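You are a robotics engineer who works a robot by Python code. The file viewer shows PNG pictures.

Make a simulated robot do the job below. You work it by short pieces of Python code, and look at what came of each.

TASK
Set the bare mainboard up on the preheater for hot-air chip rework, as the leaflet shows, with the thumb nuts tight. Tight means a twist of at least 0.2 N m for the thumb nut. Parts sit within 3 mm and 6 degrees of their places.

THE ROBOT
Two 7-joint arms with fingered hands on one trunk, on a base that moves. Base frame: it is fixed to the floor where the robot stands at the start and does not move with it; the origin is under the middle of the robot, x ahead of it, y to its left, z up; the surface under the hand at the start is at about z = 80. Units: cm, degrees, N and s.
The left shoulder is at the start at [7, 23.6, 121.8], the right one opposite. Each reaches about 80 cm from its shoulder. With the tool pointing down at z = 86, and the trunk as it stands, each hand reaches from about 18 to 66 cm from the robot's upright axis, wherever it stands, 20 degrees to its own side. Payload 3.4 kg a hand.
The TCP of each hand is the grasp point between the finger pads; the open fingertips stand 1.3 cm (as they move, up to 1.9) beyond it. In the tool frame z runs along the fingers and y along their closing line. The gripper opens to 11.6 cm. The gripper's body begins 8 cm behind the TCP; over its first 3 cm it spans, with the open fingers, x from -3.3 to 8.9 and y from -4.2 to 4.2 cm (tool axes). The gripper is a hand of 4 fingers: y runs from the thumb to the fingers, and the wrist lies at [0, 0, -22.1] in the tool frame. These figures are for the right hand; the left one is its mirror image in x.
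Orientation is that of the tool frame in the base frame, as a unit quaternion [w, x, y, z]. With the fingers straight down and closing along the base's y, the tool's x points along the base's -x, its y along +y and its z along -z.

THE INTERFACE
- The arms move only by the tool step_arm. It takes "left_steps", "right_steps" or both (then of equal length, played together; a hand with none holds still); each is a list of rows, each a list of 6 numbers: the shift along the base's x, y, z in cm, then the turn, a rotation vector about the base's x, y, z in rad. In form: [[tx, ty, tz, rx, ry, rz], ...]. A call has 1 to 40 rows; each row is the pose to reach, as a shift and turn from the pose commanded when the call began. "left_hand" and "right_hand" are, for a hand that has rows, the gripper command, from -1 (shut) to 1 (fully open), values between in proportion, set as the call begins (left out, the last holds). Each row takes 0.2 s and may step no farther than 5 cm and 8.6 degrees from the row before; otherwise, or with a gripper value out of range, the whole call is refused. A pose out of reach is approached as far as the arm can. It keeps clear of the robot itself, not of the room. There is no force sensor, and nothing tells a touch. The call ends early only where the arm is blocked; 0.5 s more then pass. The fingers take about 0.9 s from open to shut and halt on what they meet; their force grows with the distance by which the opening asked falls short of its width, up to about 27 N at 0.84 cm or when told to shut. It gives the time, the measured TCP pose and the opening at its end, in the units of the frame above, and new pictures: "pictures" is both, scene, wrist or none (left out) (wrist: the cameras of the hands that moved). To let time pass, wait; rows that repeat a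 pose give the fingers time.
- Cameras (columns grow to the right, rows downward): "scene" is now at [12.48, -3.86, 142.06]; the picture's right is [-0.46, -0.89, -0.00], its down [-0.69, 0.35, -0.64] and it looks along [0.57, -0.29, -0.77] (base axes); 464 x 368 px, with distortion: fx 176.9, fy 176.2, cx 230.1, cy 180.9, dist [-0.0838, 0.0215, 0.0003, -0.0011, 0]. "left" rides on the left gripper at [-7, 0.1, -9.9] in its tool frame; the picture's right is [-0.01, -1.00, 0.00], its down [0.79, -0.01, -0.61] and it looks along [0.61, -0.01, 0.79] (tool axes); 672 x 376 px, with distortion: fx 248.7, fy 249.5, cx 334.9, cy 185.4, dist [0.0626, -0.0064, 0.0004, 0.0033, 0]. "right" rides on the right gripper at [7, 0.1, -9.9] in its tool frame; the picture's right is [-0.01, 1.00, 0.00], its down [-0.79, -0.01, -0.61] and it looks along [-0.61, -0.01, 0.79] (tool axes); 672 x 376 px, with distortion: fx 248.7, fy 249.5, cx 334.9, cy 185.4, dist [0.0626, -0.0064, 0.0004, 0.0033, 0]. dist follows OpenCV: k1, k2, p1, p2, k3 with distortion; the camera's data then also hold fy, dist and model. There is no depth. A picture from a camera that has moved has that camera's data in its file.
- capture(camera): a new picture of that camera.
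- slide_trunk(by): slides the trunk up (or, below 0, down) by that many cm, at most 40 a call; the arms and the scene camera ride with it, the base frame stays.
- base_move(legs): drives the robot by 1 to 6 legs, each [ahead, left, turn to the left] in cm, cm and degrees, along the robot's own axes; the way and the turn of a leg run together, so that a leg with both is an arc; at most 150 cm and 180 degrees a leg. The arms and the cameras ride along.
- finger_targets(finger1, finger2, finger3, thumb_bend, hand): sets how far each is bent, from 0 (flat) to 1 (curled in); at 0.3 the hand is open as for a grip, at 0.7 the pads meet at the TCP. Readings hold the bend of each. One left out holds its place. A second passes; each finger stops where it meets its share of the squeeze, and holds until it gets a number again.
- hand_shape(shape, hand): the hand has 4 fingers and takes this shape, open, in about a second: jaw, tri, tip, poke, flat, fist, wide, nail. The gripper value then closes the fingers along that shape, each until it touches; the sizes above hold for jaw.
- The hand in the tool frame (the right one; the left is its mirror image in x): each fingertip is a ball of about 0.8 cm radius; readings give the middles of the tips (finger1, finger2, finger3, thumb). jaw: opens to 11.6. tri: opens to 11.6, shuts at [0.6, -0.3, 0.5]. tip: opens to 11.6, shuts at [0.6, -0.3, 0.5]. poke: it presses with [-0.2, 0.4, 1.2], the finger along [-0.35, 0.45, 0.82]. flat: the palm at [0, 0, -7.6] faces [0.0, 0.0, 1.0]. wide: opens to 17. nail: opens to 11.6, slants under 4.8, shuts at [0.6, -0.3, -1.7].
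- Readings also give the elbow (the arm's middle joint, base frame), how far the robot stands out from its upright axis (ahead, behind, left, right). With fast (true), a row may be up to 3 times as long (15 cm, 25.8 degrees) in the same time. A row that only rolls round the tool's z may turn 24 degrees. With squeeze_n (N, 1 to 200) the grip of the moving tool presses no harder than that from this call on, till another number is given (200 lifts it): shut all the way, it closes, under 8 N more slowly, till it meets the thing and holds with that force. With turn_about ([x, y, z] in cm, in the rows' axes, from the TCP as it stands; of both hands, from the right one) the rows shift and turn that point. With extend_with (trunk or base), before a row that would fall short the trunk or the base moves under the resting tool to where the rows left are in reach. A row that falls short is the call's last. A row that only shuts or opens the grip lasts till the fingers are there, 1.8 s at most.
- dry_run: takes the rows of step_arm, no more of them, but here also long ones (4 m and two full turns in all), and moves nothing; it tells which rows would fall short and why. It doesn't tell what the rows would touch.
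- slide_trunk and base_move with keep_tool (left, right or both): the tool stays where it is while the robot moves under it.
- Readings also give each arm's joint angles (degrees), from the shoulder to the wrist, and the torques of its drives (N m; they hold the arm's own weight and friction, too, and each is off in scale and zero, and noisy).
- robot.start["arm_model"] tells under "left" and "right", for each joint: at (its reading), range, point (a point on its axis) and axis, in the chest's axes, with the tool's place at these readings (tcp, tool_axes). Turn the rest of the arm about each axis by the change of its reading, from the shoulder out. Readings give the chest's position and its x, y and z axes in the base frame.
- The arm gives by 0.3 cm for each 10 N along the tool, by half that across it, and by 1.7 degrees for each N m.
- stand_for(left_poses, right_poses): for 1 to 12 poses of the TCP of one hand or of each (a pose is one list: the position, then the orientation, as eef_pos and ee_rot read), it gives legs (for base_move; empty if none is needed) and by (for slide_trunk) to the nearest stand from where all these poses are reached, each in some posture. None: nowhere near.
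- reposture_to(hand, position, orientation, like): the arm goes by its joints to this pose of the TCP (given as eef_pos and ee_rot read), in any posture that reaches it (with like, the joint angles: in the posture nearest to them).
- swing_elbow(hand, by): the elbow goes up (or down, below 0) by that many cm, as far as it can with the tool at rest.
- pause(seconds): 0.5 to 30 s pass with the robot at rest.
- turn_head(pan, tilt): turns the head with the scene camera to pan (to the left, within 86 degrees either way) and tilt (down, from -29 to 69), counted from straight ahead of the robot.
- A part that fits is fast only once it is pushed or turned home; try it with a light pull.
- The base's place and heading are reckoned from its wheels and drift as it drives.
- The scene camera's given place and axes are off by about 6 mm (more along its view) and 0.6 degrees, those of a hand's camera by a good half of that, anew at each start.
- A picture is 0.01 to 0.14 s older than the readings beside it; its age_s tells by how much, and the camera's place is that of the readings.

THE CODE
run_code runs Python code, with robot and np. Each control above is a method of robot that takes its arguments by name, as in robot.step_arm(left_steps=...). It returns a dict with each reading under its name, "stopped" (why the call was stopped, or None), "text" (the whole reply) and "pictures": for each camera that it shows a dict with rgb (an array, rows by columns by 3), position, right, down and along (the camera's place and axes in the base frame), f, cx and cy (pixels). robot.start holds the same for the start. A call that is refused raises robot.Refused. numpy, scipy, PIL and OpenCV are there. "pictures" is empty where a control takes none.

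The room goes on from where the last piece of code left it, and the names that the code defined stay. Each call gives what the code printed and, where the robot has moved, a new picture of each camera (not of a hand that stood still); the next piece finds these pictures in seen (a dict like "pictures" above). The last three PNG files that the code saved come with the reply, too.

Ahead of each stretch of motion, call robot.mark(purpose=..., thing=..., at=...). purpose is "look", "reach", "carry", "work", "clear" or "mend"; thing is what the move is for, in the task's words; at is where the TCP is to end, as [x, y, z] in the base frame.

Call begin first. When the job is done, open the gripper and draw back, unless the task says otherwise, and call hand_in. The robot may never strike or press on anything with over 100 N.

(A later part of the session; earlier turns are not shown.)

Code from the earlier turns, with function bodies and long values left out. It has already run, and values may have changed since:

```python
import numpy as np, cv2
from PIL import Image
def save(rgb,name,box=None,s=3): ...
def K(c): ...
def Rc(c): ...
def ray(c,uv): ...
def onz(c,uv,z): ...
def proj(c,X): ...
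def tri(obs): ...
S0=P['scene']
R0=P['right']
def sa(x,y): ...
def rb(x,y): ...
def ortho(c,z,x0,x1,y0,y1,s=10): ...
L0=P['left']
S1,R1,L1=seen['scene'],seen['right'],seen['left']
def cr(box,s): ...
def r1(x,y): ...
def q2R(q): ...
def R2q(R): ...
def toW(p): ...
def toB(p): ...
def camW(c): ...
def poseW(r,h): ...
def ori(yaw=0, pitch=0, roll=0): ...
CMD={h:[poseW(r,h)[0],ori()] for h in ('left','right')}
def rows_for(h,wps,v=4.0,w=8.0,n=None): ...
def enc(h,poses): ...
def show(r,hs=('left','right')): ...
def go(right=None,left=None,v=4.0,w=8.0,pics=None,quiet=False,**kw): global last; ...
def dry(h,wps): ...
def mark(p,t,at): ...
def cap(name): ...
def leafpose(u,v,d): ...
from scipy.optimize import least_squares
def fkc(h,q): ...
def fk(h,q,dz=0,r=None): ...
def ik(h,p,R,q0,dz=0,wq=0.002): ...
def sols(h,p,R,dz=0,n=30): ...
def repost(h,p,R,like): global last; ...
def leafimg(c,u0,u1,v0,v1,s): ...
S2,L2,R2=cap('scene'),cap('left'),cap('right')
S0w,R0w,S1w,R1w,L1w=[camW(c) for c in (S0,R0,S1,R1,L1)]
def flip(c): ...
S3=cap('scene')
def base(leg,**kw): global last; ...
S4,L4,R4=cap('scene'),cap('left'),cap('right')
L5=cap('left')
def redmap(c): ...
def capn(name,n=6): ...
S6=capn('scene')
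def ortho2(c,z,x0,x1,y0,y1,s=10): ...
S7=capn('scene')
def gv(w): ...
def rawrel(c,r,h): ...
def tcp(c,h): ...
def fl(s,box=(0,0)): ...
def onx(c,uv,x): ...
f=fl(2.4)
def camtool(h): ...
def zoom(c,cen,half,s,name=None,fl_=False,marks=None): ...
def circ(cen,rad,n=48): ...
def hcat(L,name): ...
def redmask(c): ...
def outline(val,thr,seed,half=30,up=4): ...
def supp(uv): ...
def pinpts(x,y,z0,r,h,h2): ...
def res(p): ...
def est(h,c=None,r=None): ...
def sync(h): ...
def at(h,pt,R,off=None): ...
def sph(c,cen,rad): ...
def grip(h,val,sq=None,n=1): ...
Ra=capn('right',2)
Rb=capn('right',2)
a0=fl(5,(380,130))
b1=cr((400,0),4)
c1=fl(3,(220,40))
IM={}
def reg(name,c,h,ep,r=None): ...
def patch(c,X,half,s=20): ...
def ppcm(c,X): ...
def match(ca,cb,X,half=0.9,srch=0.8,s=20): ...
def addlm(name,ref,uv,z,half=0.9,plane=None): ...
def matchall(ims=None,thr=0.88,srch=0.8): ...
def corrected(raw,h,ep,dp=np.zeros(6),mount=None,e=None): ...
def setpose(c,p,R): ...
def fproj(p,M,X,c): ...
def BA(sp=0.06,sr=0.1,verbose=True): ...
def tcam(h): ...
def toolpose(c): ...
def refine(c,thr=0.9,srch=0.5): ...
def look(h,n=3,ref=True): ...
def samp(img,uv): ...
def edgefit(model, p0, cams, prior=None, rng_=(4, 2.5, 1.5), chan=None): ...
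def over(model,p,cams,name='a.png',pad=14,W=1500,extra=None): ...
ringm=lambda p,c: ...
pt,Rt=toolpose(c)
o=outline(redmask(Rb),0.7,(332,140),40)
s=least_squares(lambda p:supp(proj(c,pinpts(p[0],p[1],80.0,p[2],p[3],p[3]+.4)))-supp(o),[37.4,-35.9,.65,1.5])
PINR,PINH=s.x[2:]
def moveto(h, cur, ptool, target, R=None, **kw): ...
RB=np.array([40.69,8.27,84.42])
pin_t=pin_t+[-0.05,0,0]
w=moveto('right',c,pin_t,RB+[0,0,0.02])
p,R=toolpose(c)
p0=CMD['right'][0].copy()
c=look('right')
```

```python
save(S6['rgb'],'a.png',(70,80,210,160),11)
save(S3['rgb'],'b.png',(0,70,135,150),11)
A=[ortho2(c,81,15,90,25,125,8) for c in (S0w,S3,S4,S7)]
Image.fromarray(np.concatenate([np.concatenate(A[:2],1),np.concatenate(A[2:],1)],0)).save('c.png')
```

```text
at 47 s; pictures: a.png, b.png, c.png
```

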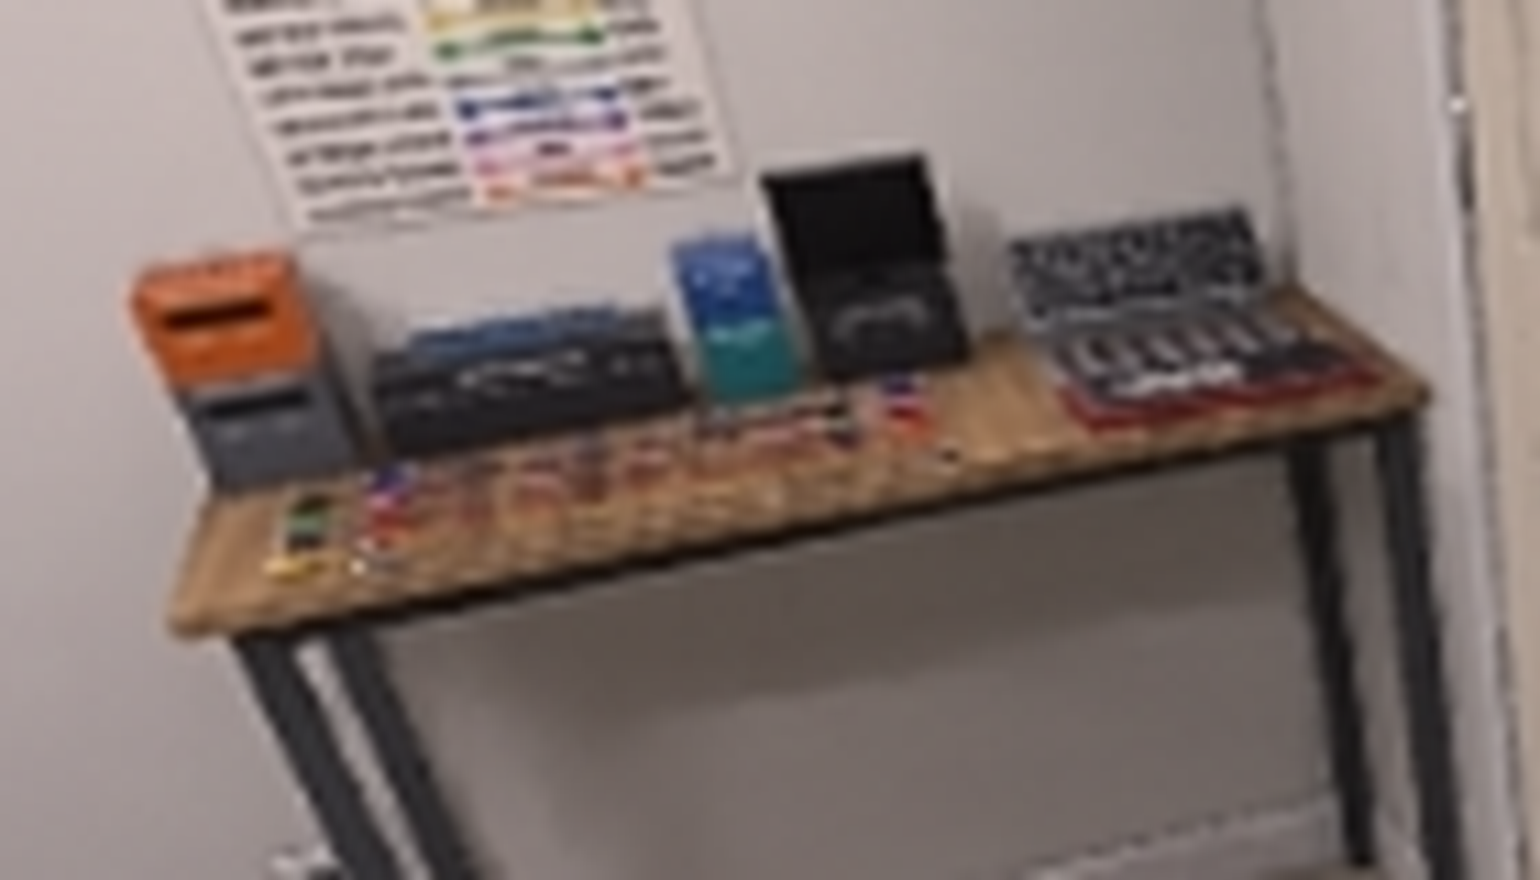

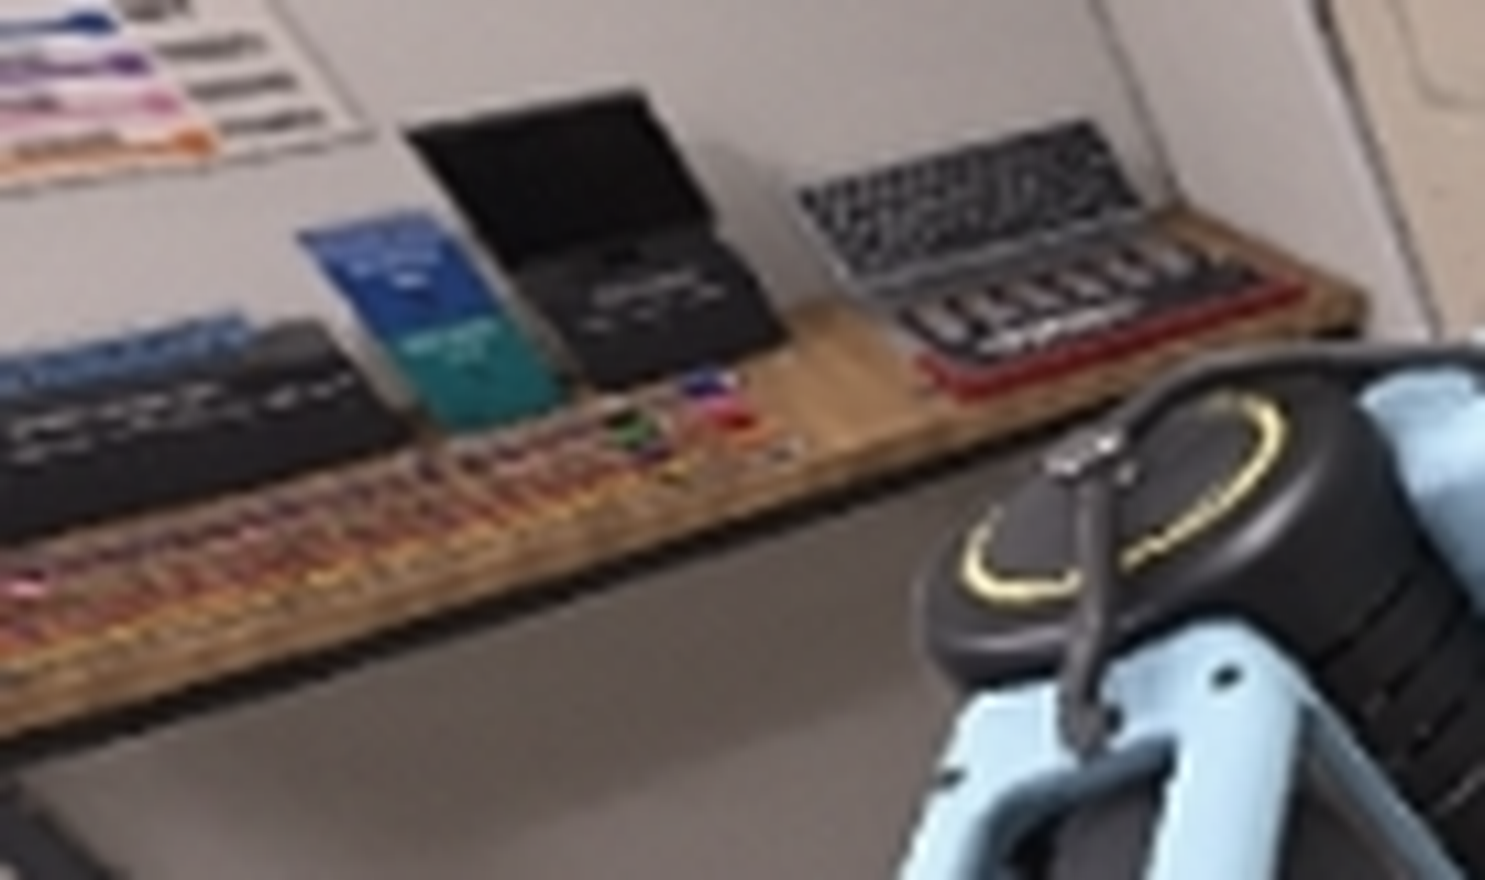

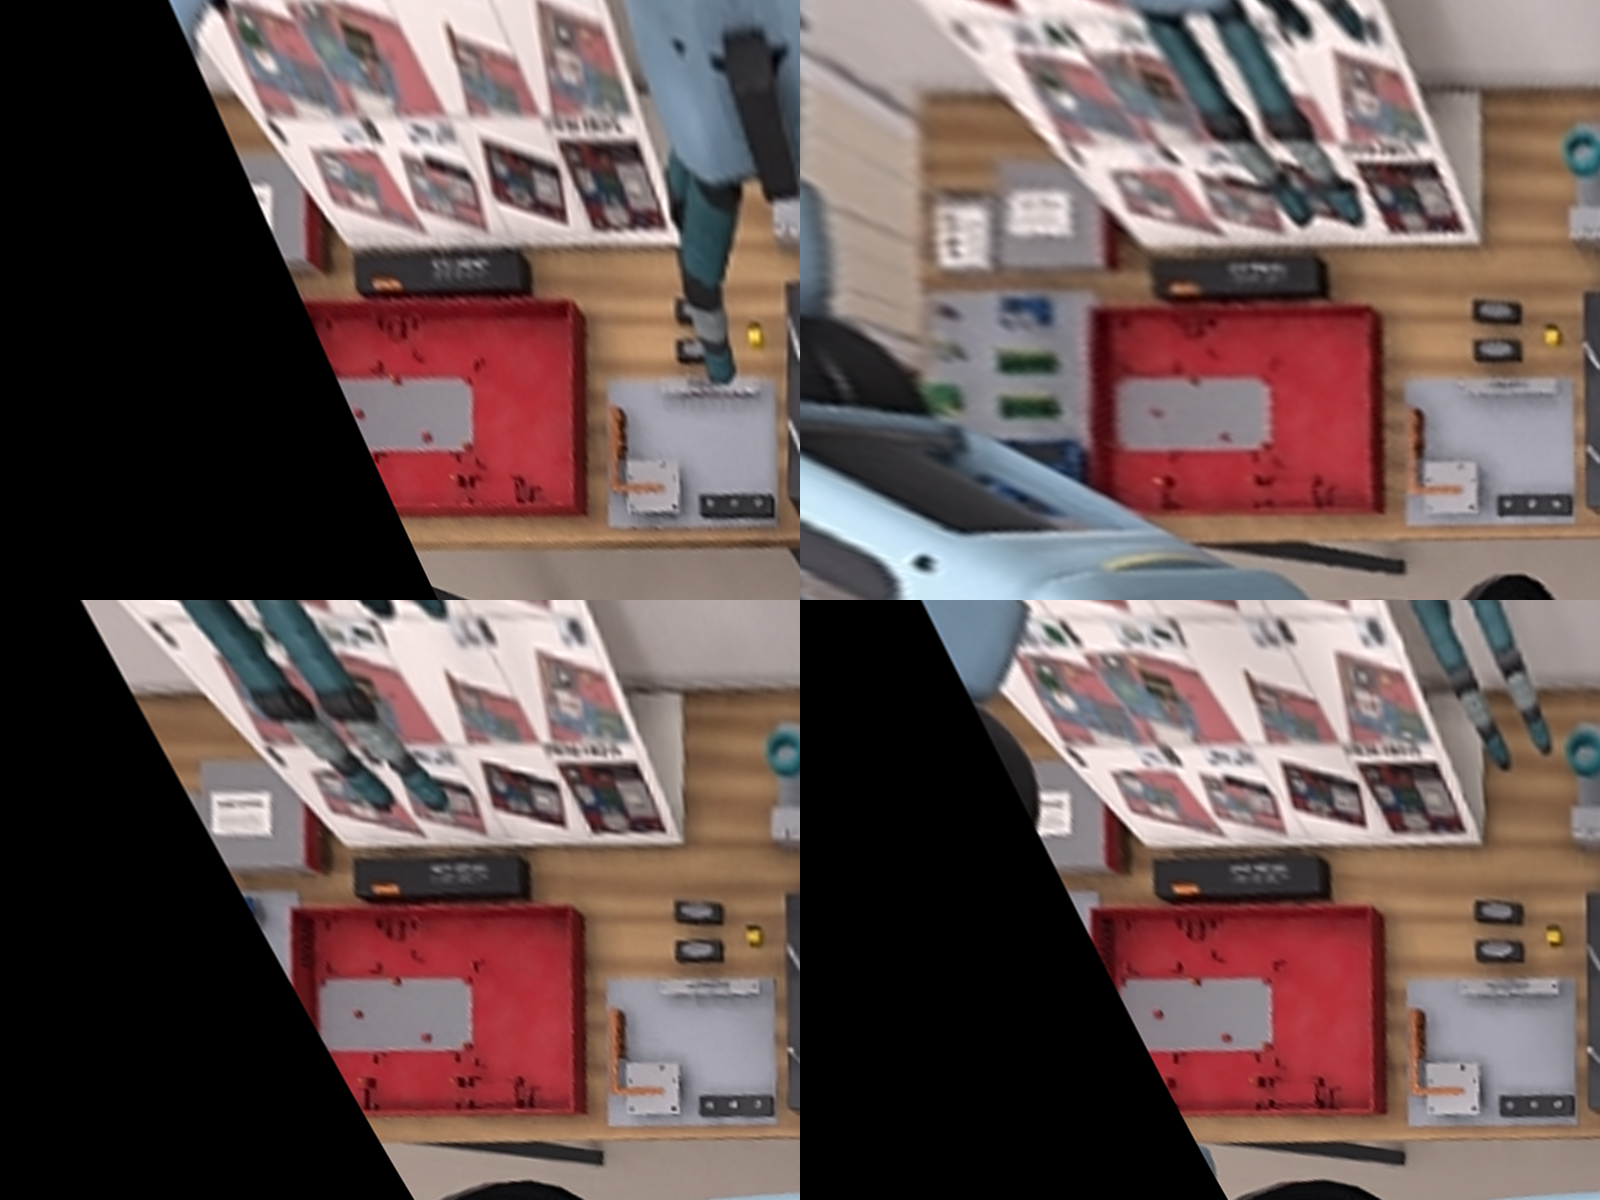

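```python
wp=[([36,-20,102],ori(0,10)),([49,-55,104],ori(8,22))]
dry('right',wp)
mark('look','second red support pin',wp[-1][0])
r=go(right=wp,v=4.8,right_hand=1)
c=look('right'); Rw=c
save(flip(c),'a.png',None,2.2)
save(redmap(c)[::-1,::-1].copy(),'b.png',None,1.5)
```

```text
every row is in reach
right fingertips at the last pose, as now bent (base frame): [[58.3, -70.7, 102.8], [61.8, -70.8, 104.2], [61.8, -75.6, 104.1], [58.3, -75.5, 102.7]]
right pos [ 49.17 -55.11 104.28] err [ 0.17 -0.11  0.28] rot err [-0.16 -0.04  0.13] w 11.56 bend [0.3, 0.3, 0.3, 0.29] J [67.7, 84.5, -58.2, 63.2, 94.9, -78.5, -121.0]
R_4 tcp [ 49.01 -55.13 104.31] -cmd [ 0.01 -0.13  0.31] [ 0.04 -0.01  0.01] fit (3, 0.27, array([-0.02,  0.04,  0.03,  0.09,  0.01,  0.04]))
at 51 s; pictures: scene, right, a.png, b.png
```

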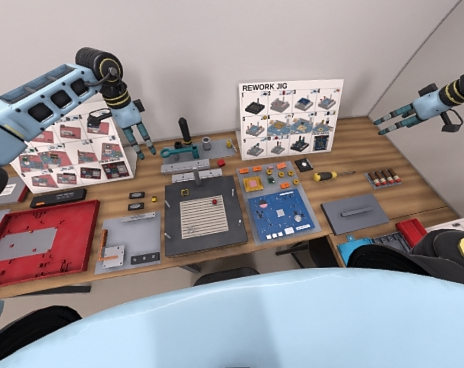

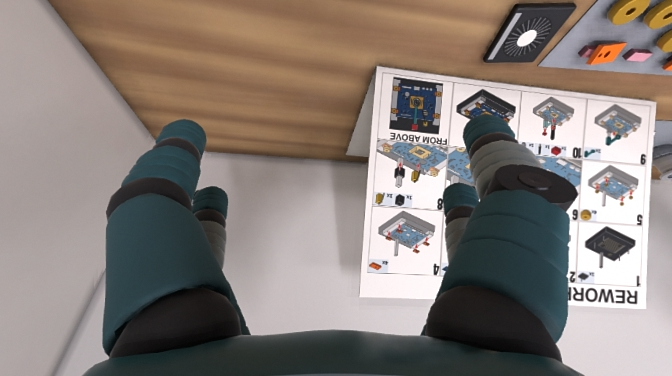

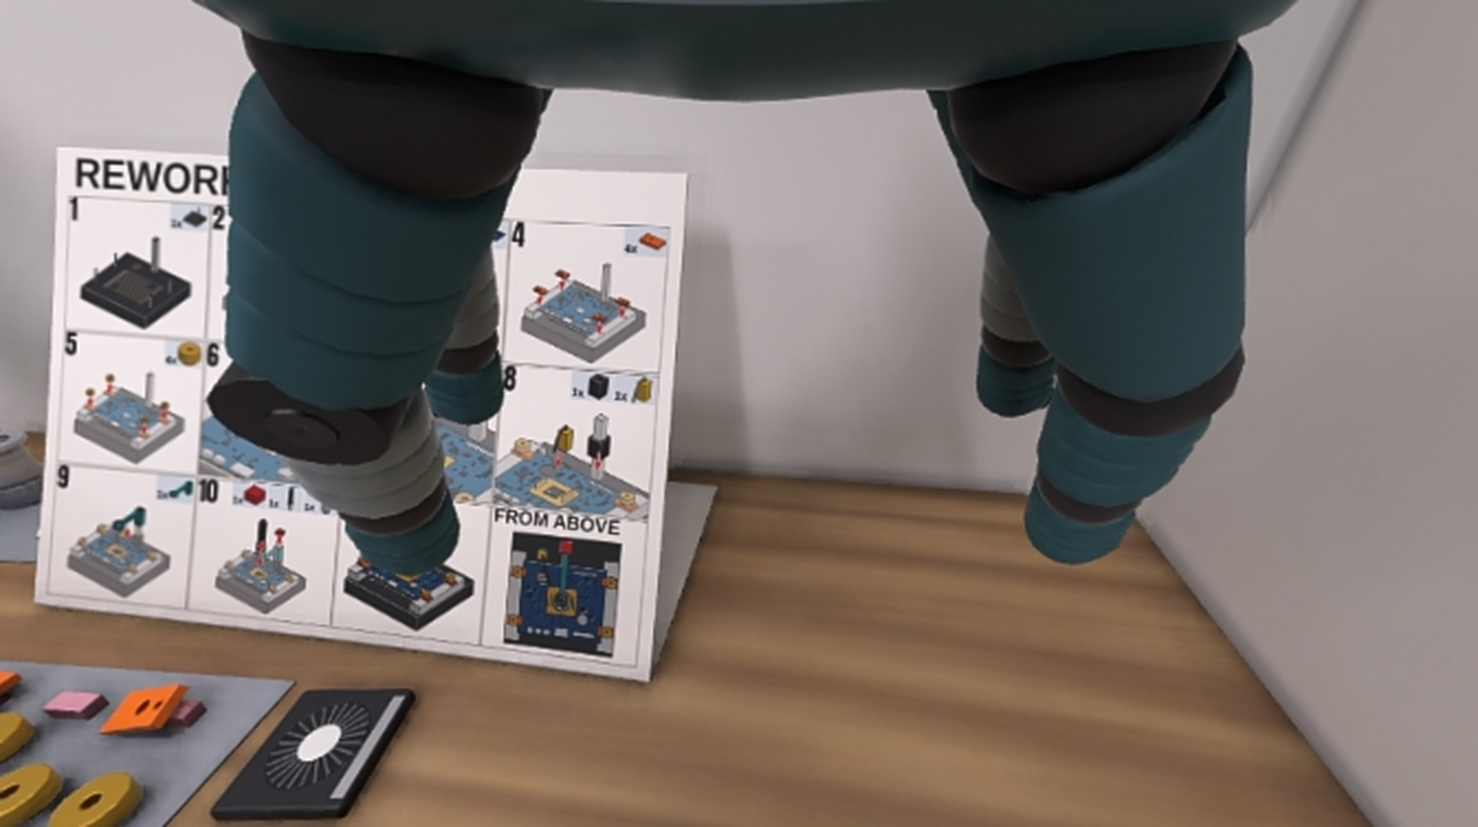

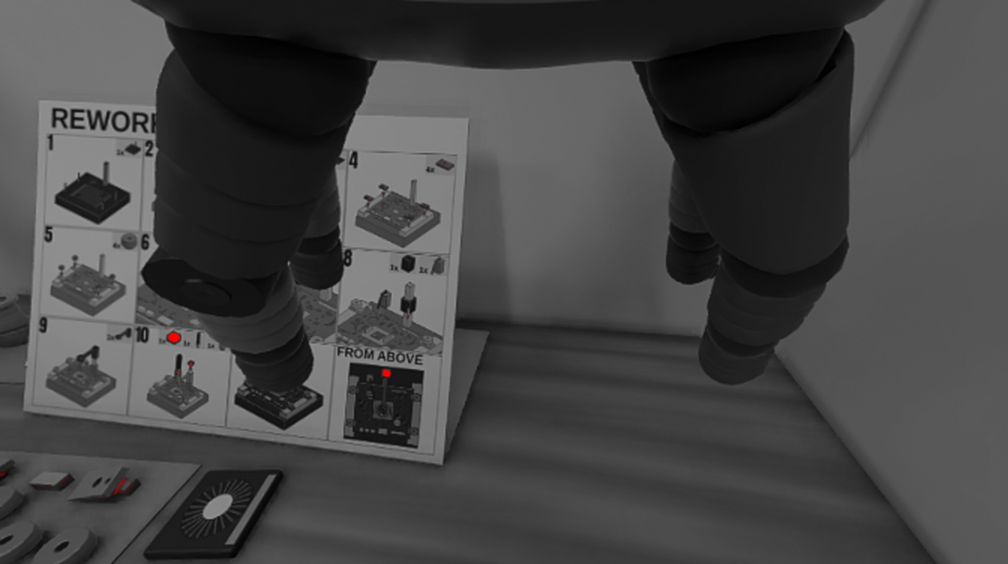

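```python
wp=[([38,-50,103],ori(-80,5)),([30,-46,102],ori(-165,0))]
dry('right',wp)
mark('look','second red support pin',wp[-1][0])
r=go(right=wp,v=4.8,w=8.5)
c=look('right'); Rw2=c
save(flip(c),'a.png',None,2.2)
save(redmap(c)[::-1,::-1].copy(),'b.png',None,1.5)
```

```text
every row is in reach
right fingertips at the last pose, as now bent (base frame): [[45.1, -67.6, 101.5], [41.3, -68.0, 101.5], [39.9, -54.9, 101.4], [43.7, -54.5, 101.4]]
right pos [ 29.94 -45.78 101.98] err [-0.06  0.22 -0.02] rot err [ 0.14 -0.09 -0.06] w 11.56 bend [0.3, 0.3, 0.3, 0.29] J [67.8, 116.7, -72.0, 111.3, 98.5, -84.6, 70.5]
R_5 tcp [ 29.98 -45.8  101.95] -cmd [-0.02  0.2  -0.05] [ 0.04 -0.03 -0.08] fit (2, 0.5, array([ 0.05, -0.05, -0.06, -0.13, -0.09, -0.03]))
at 56 s; pictures: scene, right, a.png, b.png
```

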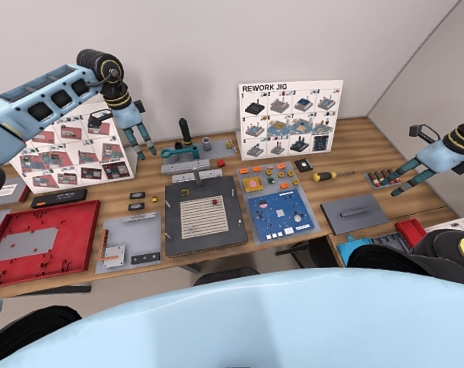

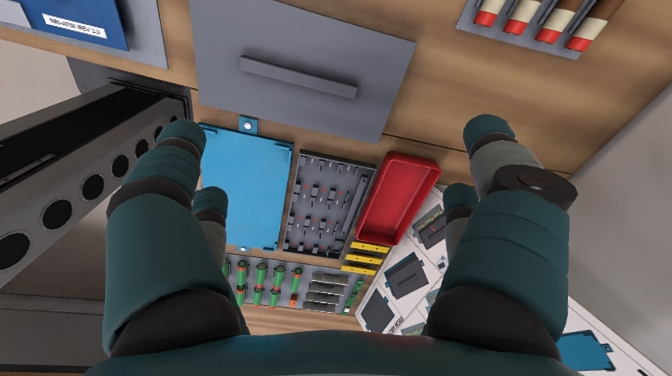

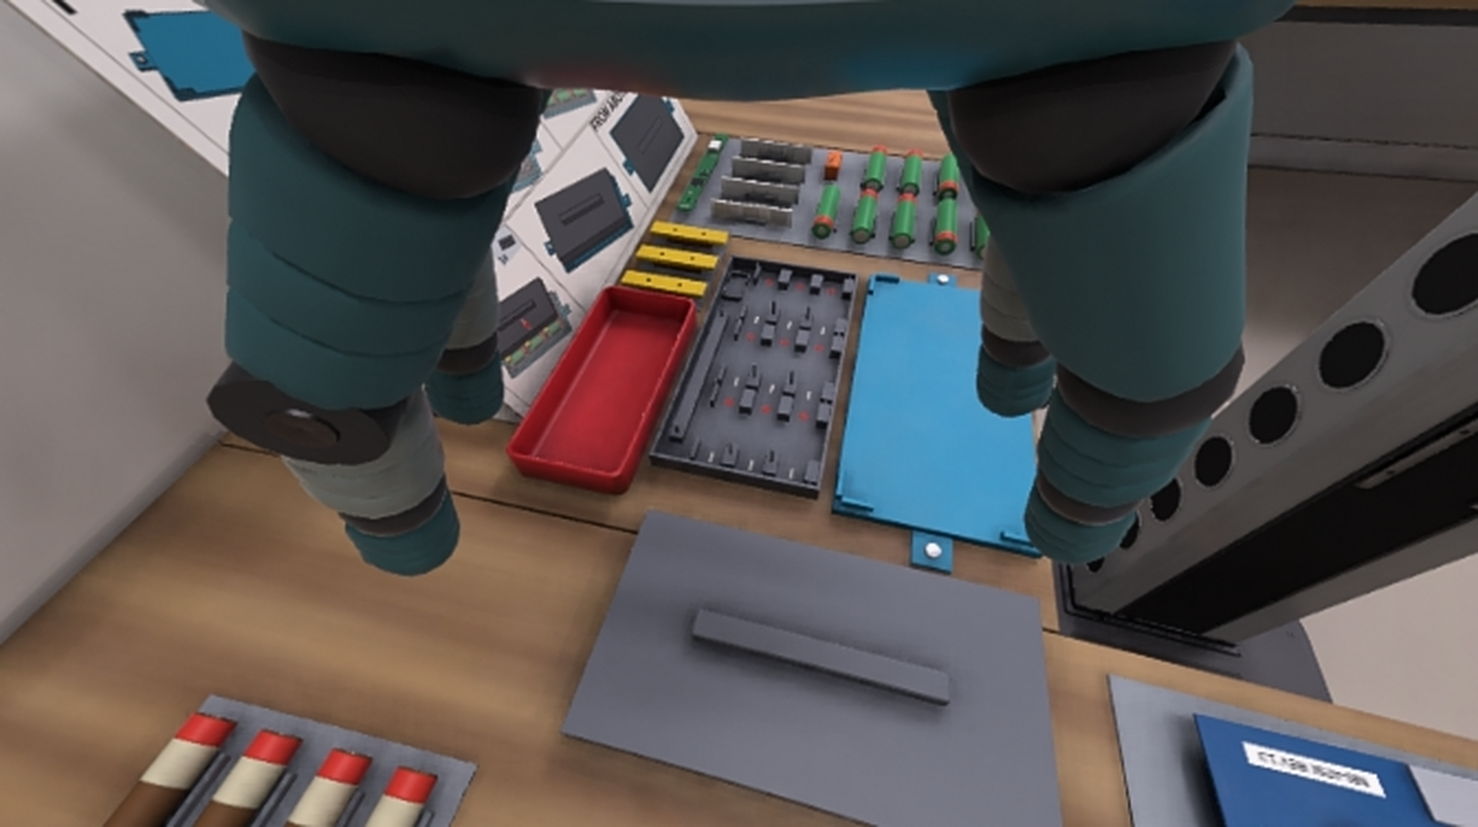

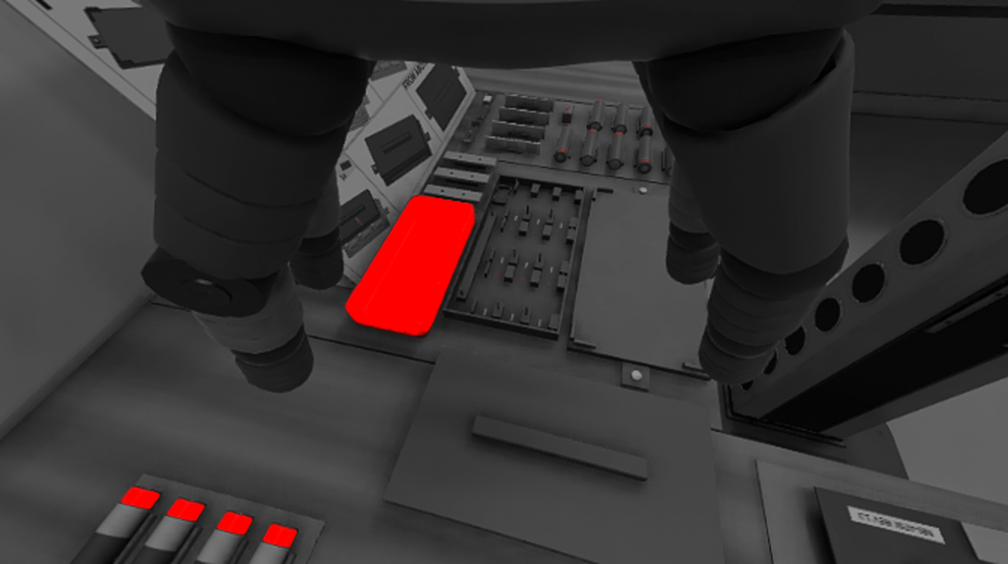

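```python
f22=fl(2.2)
C={'FL(far,left)':[('R0',a0(218,440)),('L1',b1(497,391)),('R1',c1(312,835))],
'FR(far,right)':[('R0',a0(972,530)),('R1',c1(835,827)),('R_5',f22(563,735))],
'NL':[('R0',a0(243,808)),('R_5',f22(1037,598)),('R8',f(188,668))],
'NR':[('R0',a0(1185,957)),('R_5',f22(651,510))]}
for n,o in C.items(): print(n,*tri([(IM[k],u) for k,u in o]))
hcat([zoom(IM['L1'],(560,110),(70,40),6),zoom(IM['L2'],(270,325),(35,30),9)],'a.png')
zoom(IM['R9'],(375,70),(80,70),7,'b.png');
```

```text
FL(far,left) [ 34.45 -31.09  81.43] [0.09, 0.07, 0.03]
FR(far,right) [ 34.57 -53.49  81.7 ] [0.08, 0.18, 0.19]
NL [ 22.41 -31.05  81.6 ] [0.07, 0.05, 0.03]
NR [ 22.68 -53.32  81.85] [0.0, 0.0]
b.png origin 295 0 scale 7
at 56 s; pictures: a.png, b.png
```

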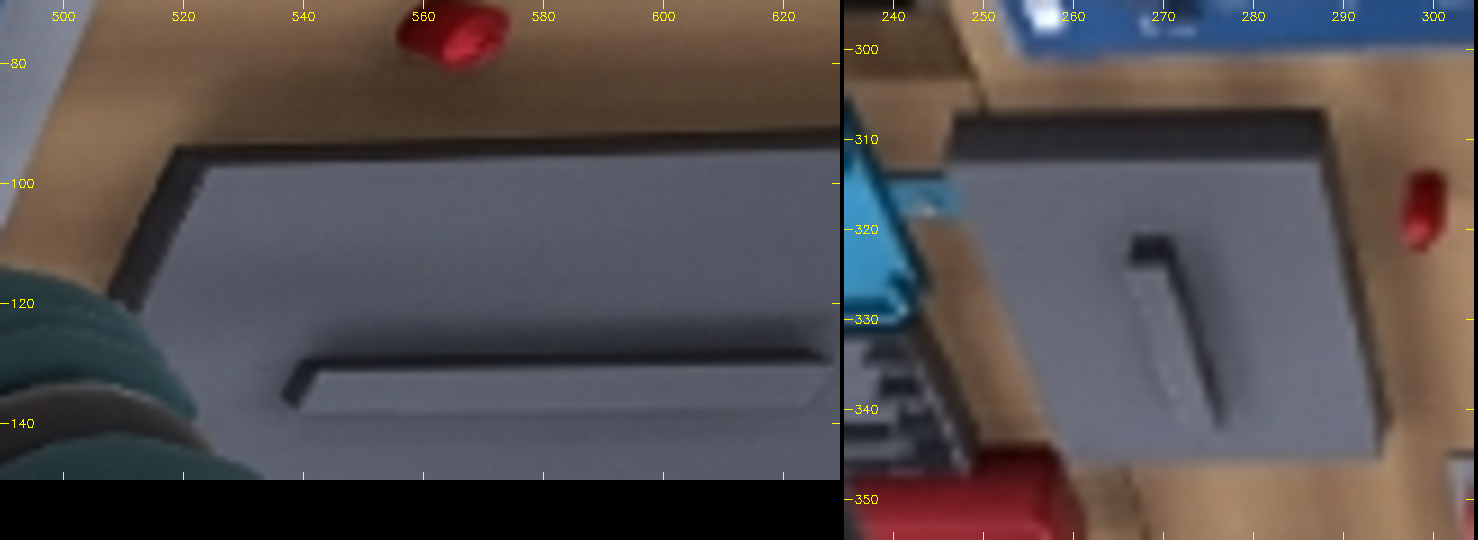

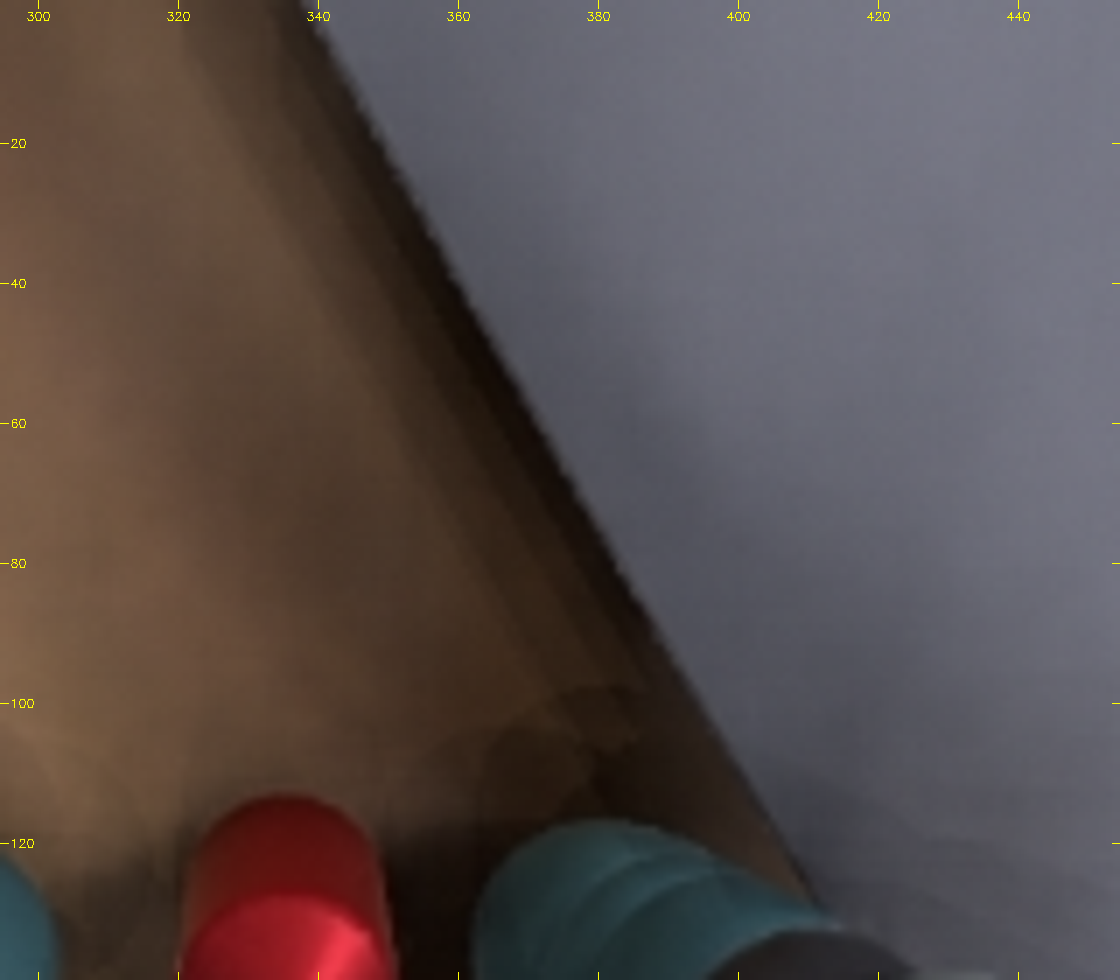

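```python
cl=look('left')
wl=[([50,38,106],ori(20)),([45,50,107],ori(-72,8))]
wr=[([31,-24,100],ori(-90))]
dry('left',wl); dry('right',wr)
mark('look','second red support pin',wl[-1][0])
r=go(left=wl,right=[(wr[0][0],wr[0][1],1.5)],v=4.8,w=8.5)
c=look('left'); Lw=c; cr_=look('right')
save(flip(c),'a.png',None,2.2)
save(redmap(c)[::-1,::-1].copy(),'b.png',None,1.5)
save(flip(cr_),'c.png',None,2.2)
```

```text
L_6 tcp [ 58.49  28.28 101.38] -cmd [-0.51  0.28  0.38] [ 0.35  0.15 -0.18] fit (13, 0.21, array([ 0.06, -0.03, -0.07,  0.02, -0.12, -0.06]))
left hand would fall short: row 8 (row 8: joint 7 at its end (1 is at the shoulder); short by 0.4 cm and 43.0 degrees; another posture of the arm reaches the last pose; with extend_with the robot looks for a place from which the rows are in reach)
left fingertips at the last pose, as now bent (base frame): [[78.9, 30.7, 106.9], [78.3, 34.4, 106.4], [65.3, 32.4, 106.4], [65.9, 28.7, 106.9]]
every row is in reach
right fingertips at the last pose, as now bent (base frame): [[53.8, -38.8, 99.5], [53.2, -42.6, 99.5], [40.2, -40.6, 99.4], [40.8, -36.8, 99.4]]
right pos [ 30.73 -24.07 100.01] err [-0.27 -0.07  0.01] rot err [-0.01  0.16  0.34] w 11.56 bend [0.3, 0.3, 0.3, 0.29] J [69.8, 101.5, -70.7, 143.1, 92.0, -86.6, 41.8]
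left pos [ 44.42  50.48 107.14] err [-0.58  0.48  0.14] rot err [-0.12 -0.07 -0.2 ] w 11.59 bend [0.3, 0.3, 0.3, 0.3] J [90.0, 84.8, -77.7, 101.2, -80.9, 97.3, -144.3]
L_7 tcp [ 44.49  50.41 107.29] -cmd [-0.51  0.41  0.29] [-0.19 -0.13 -0.15] fit None
R_8 tcp [ 30.91 -24.01 100.09] -cmd [-0.09 -0.01  0.09] [0.06 0.06 0.3 ] fit (10, 0.17, array([ 0.12,  0.12,  0.02,  0.14, -0.18,  0.03]))
at 62 s; pictures: scene, right, left, a.png, b.png, c.png
```

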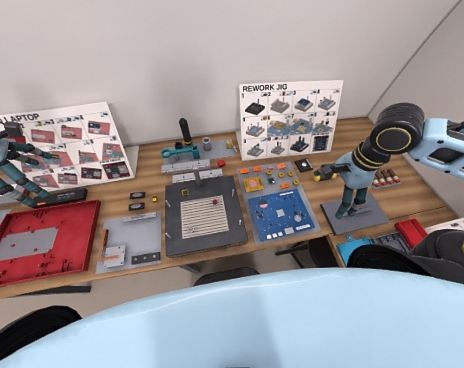

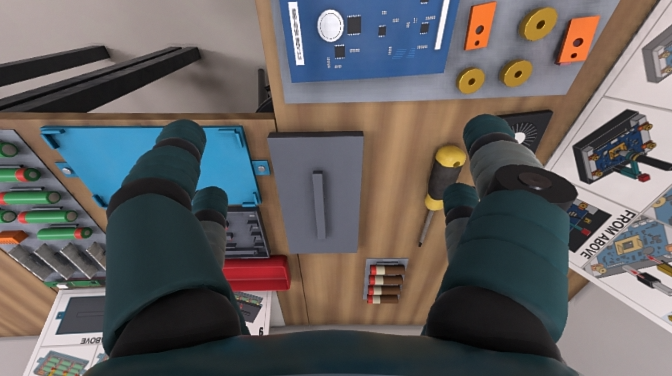

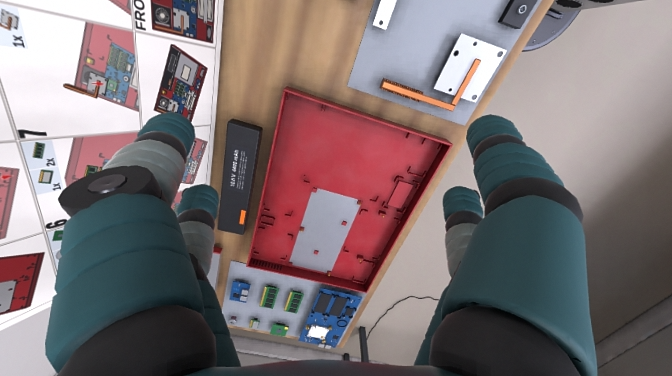

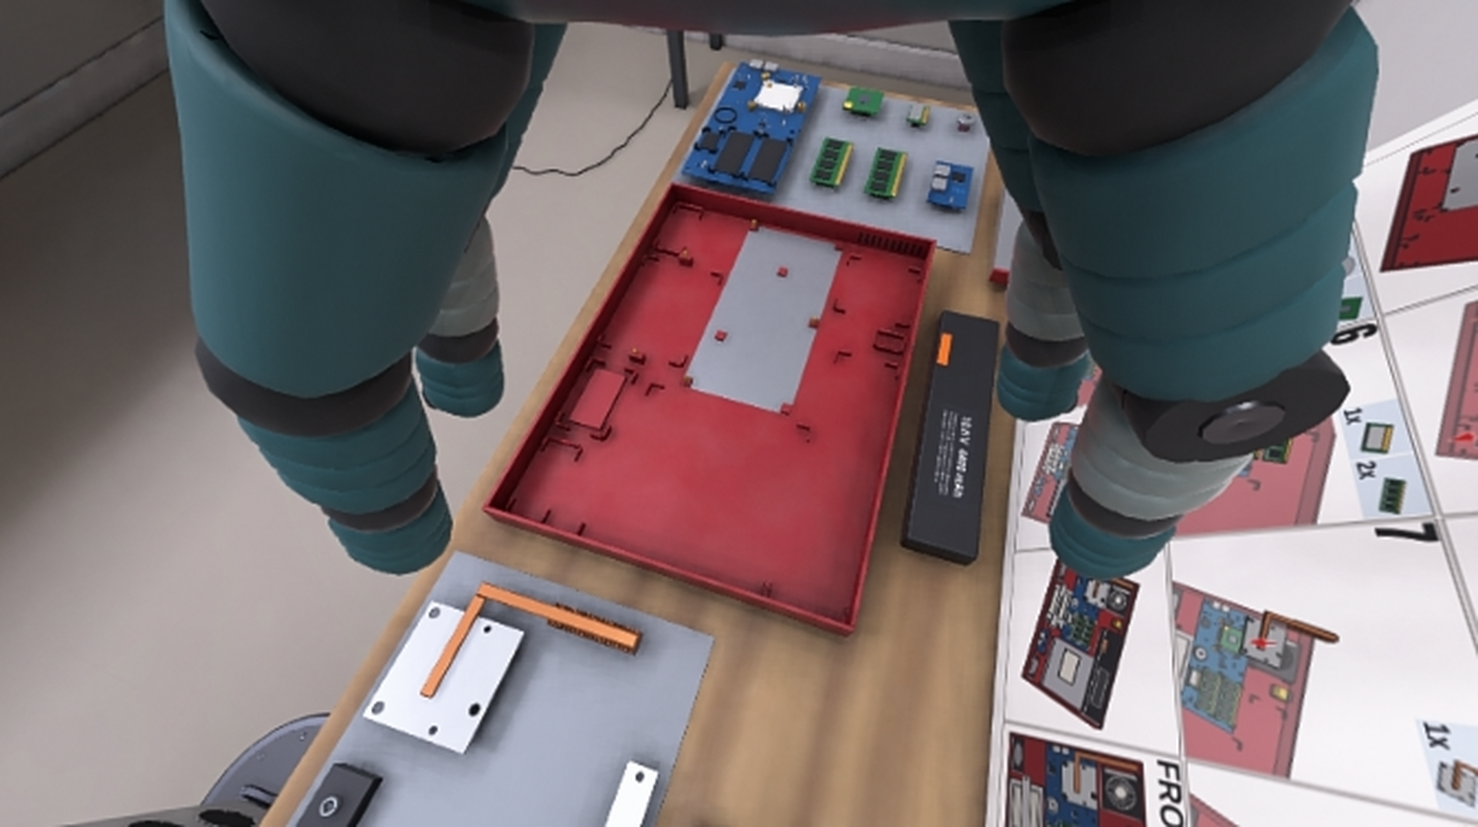

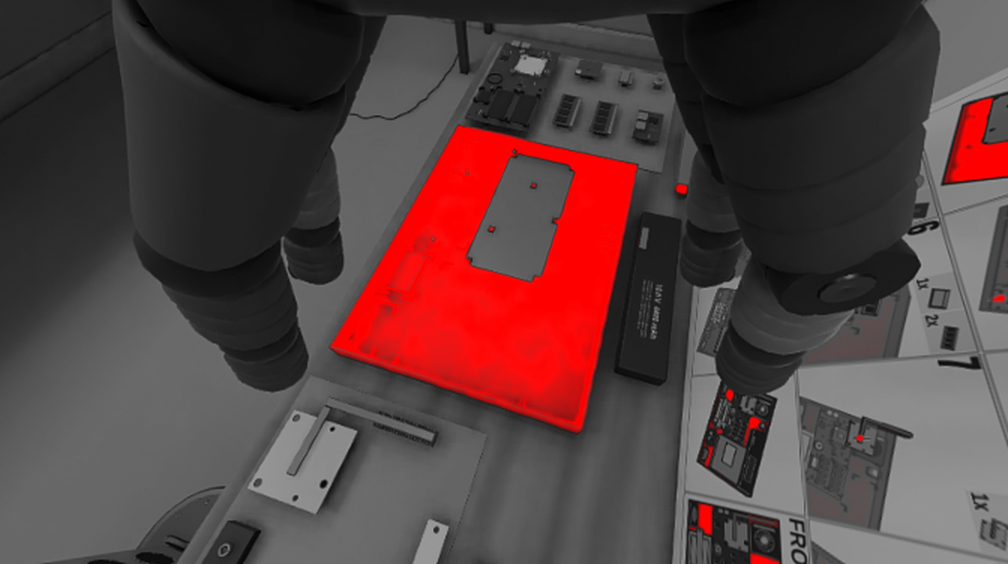

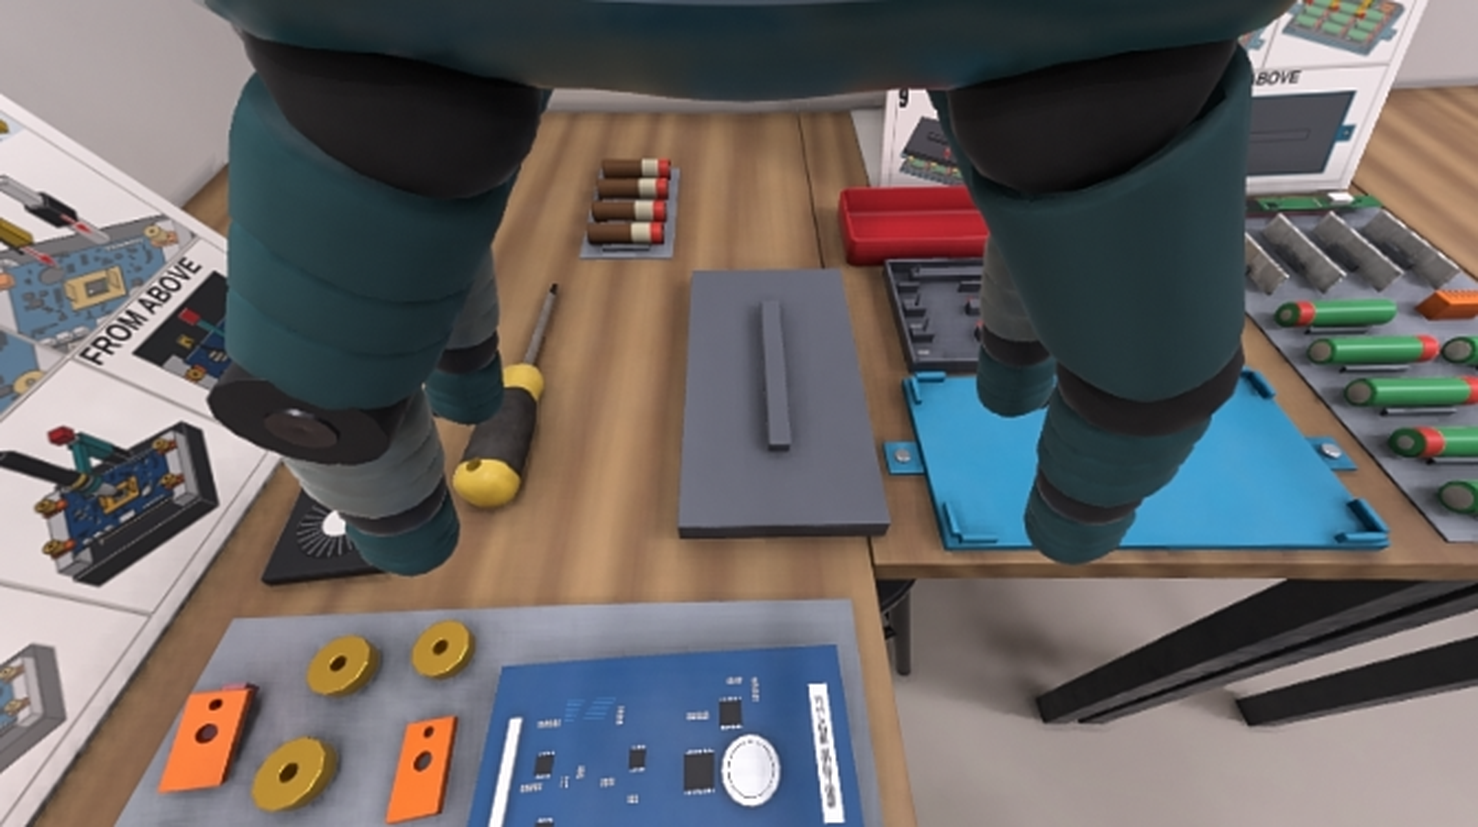

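```python
def redmap2(c):
    a=cv2.GaussianBlur(c['rgb'].astype(np.float32),(0,0),0.7)+6
    v=np.log(a[...,0]/a[...,1])-0.9*np.clip(np.log(a[...,1]/a[...,2]),0,None)
    s=np.clip((v-cv2.medianBlur((np.clip(v,-1,1.5)*100+100).astype(np.uint8),15).astype(np.float32)/100+1-0.10)/0.2,0,1)
    g=255*(cv2.cvtColor(c['rgb'],cv2.COLOR_RGB2GRAY).astype(np.float32)/255)**0.6*0.7
    return np.clip(np.stack([g+s*255,g*(1-s),g*(1-s)],-1),0,255).astype(np.uint8)
A=np.concatenate([np.concatenate([redmap2(L0),redmap2(L1)],1),np.concatenate([redmap2(R0),redmap2(cr_)],1),np.concatenate([redmap2(Lw),redmap2(L5)],1)],0); save(A,'a.png',None,1.3)
A=np.concatenate([np.concatenate([redmap2(S0),redmap2(S2)],1),np.concatenate([redmap2(S3),redmap2(S6)],1)],0); save(A,'b.png',None,1.8)
```

```text
at 62 s; pictures: a.png, b.png
```

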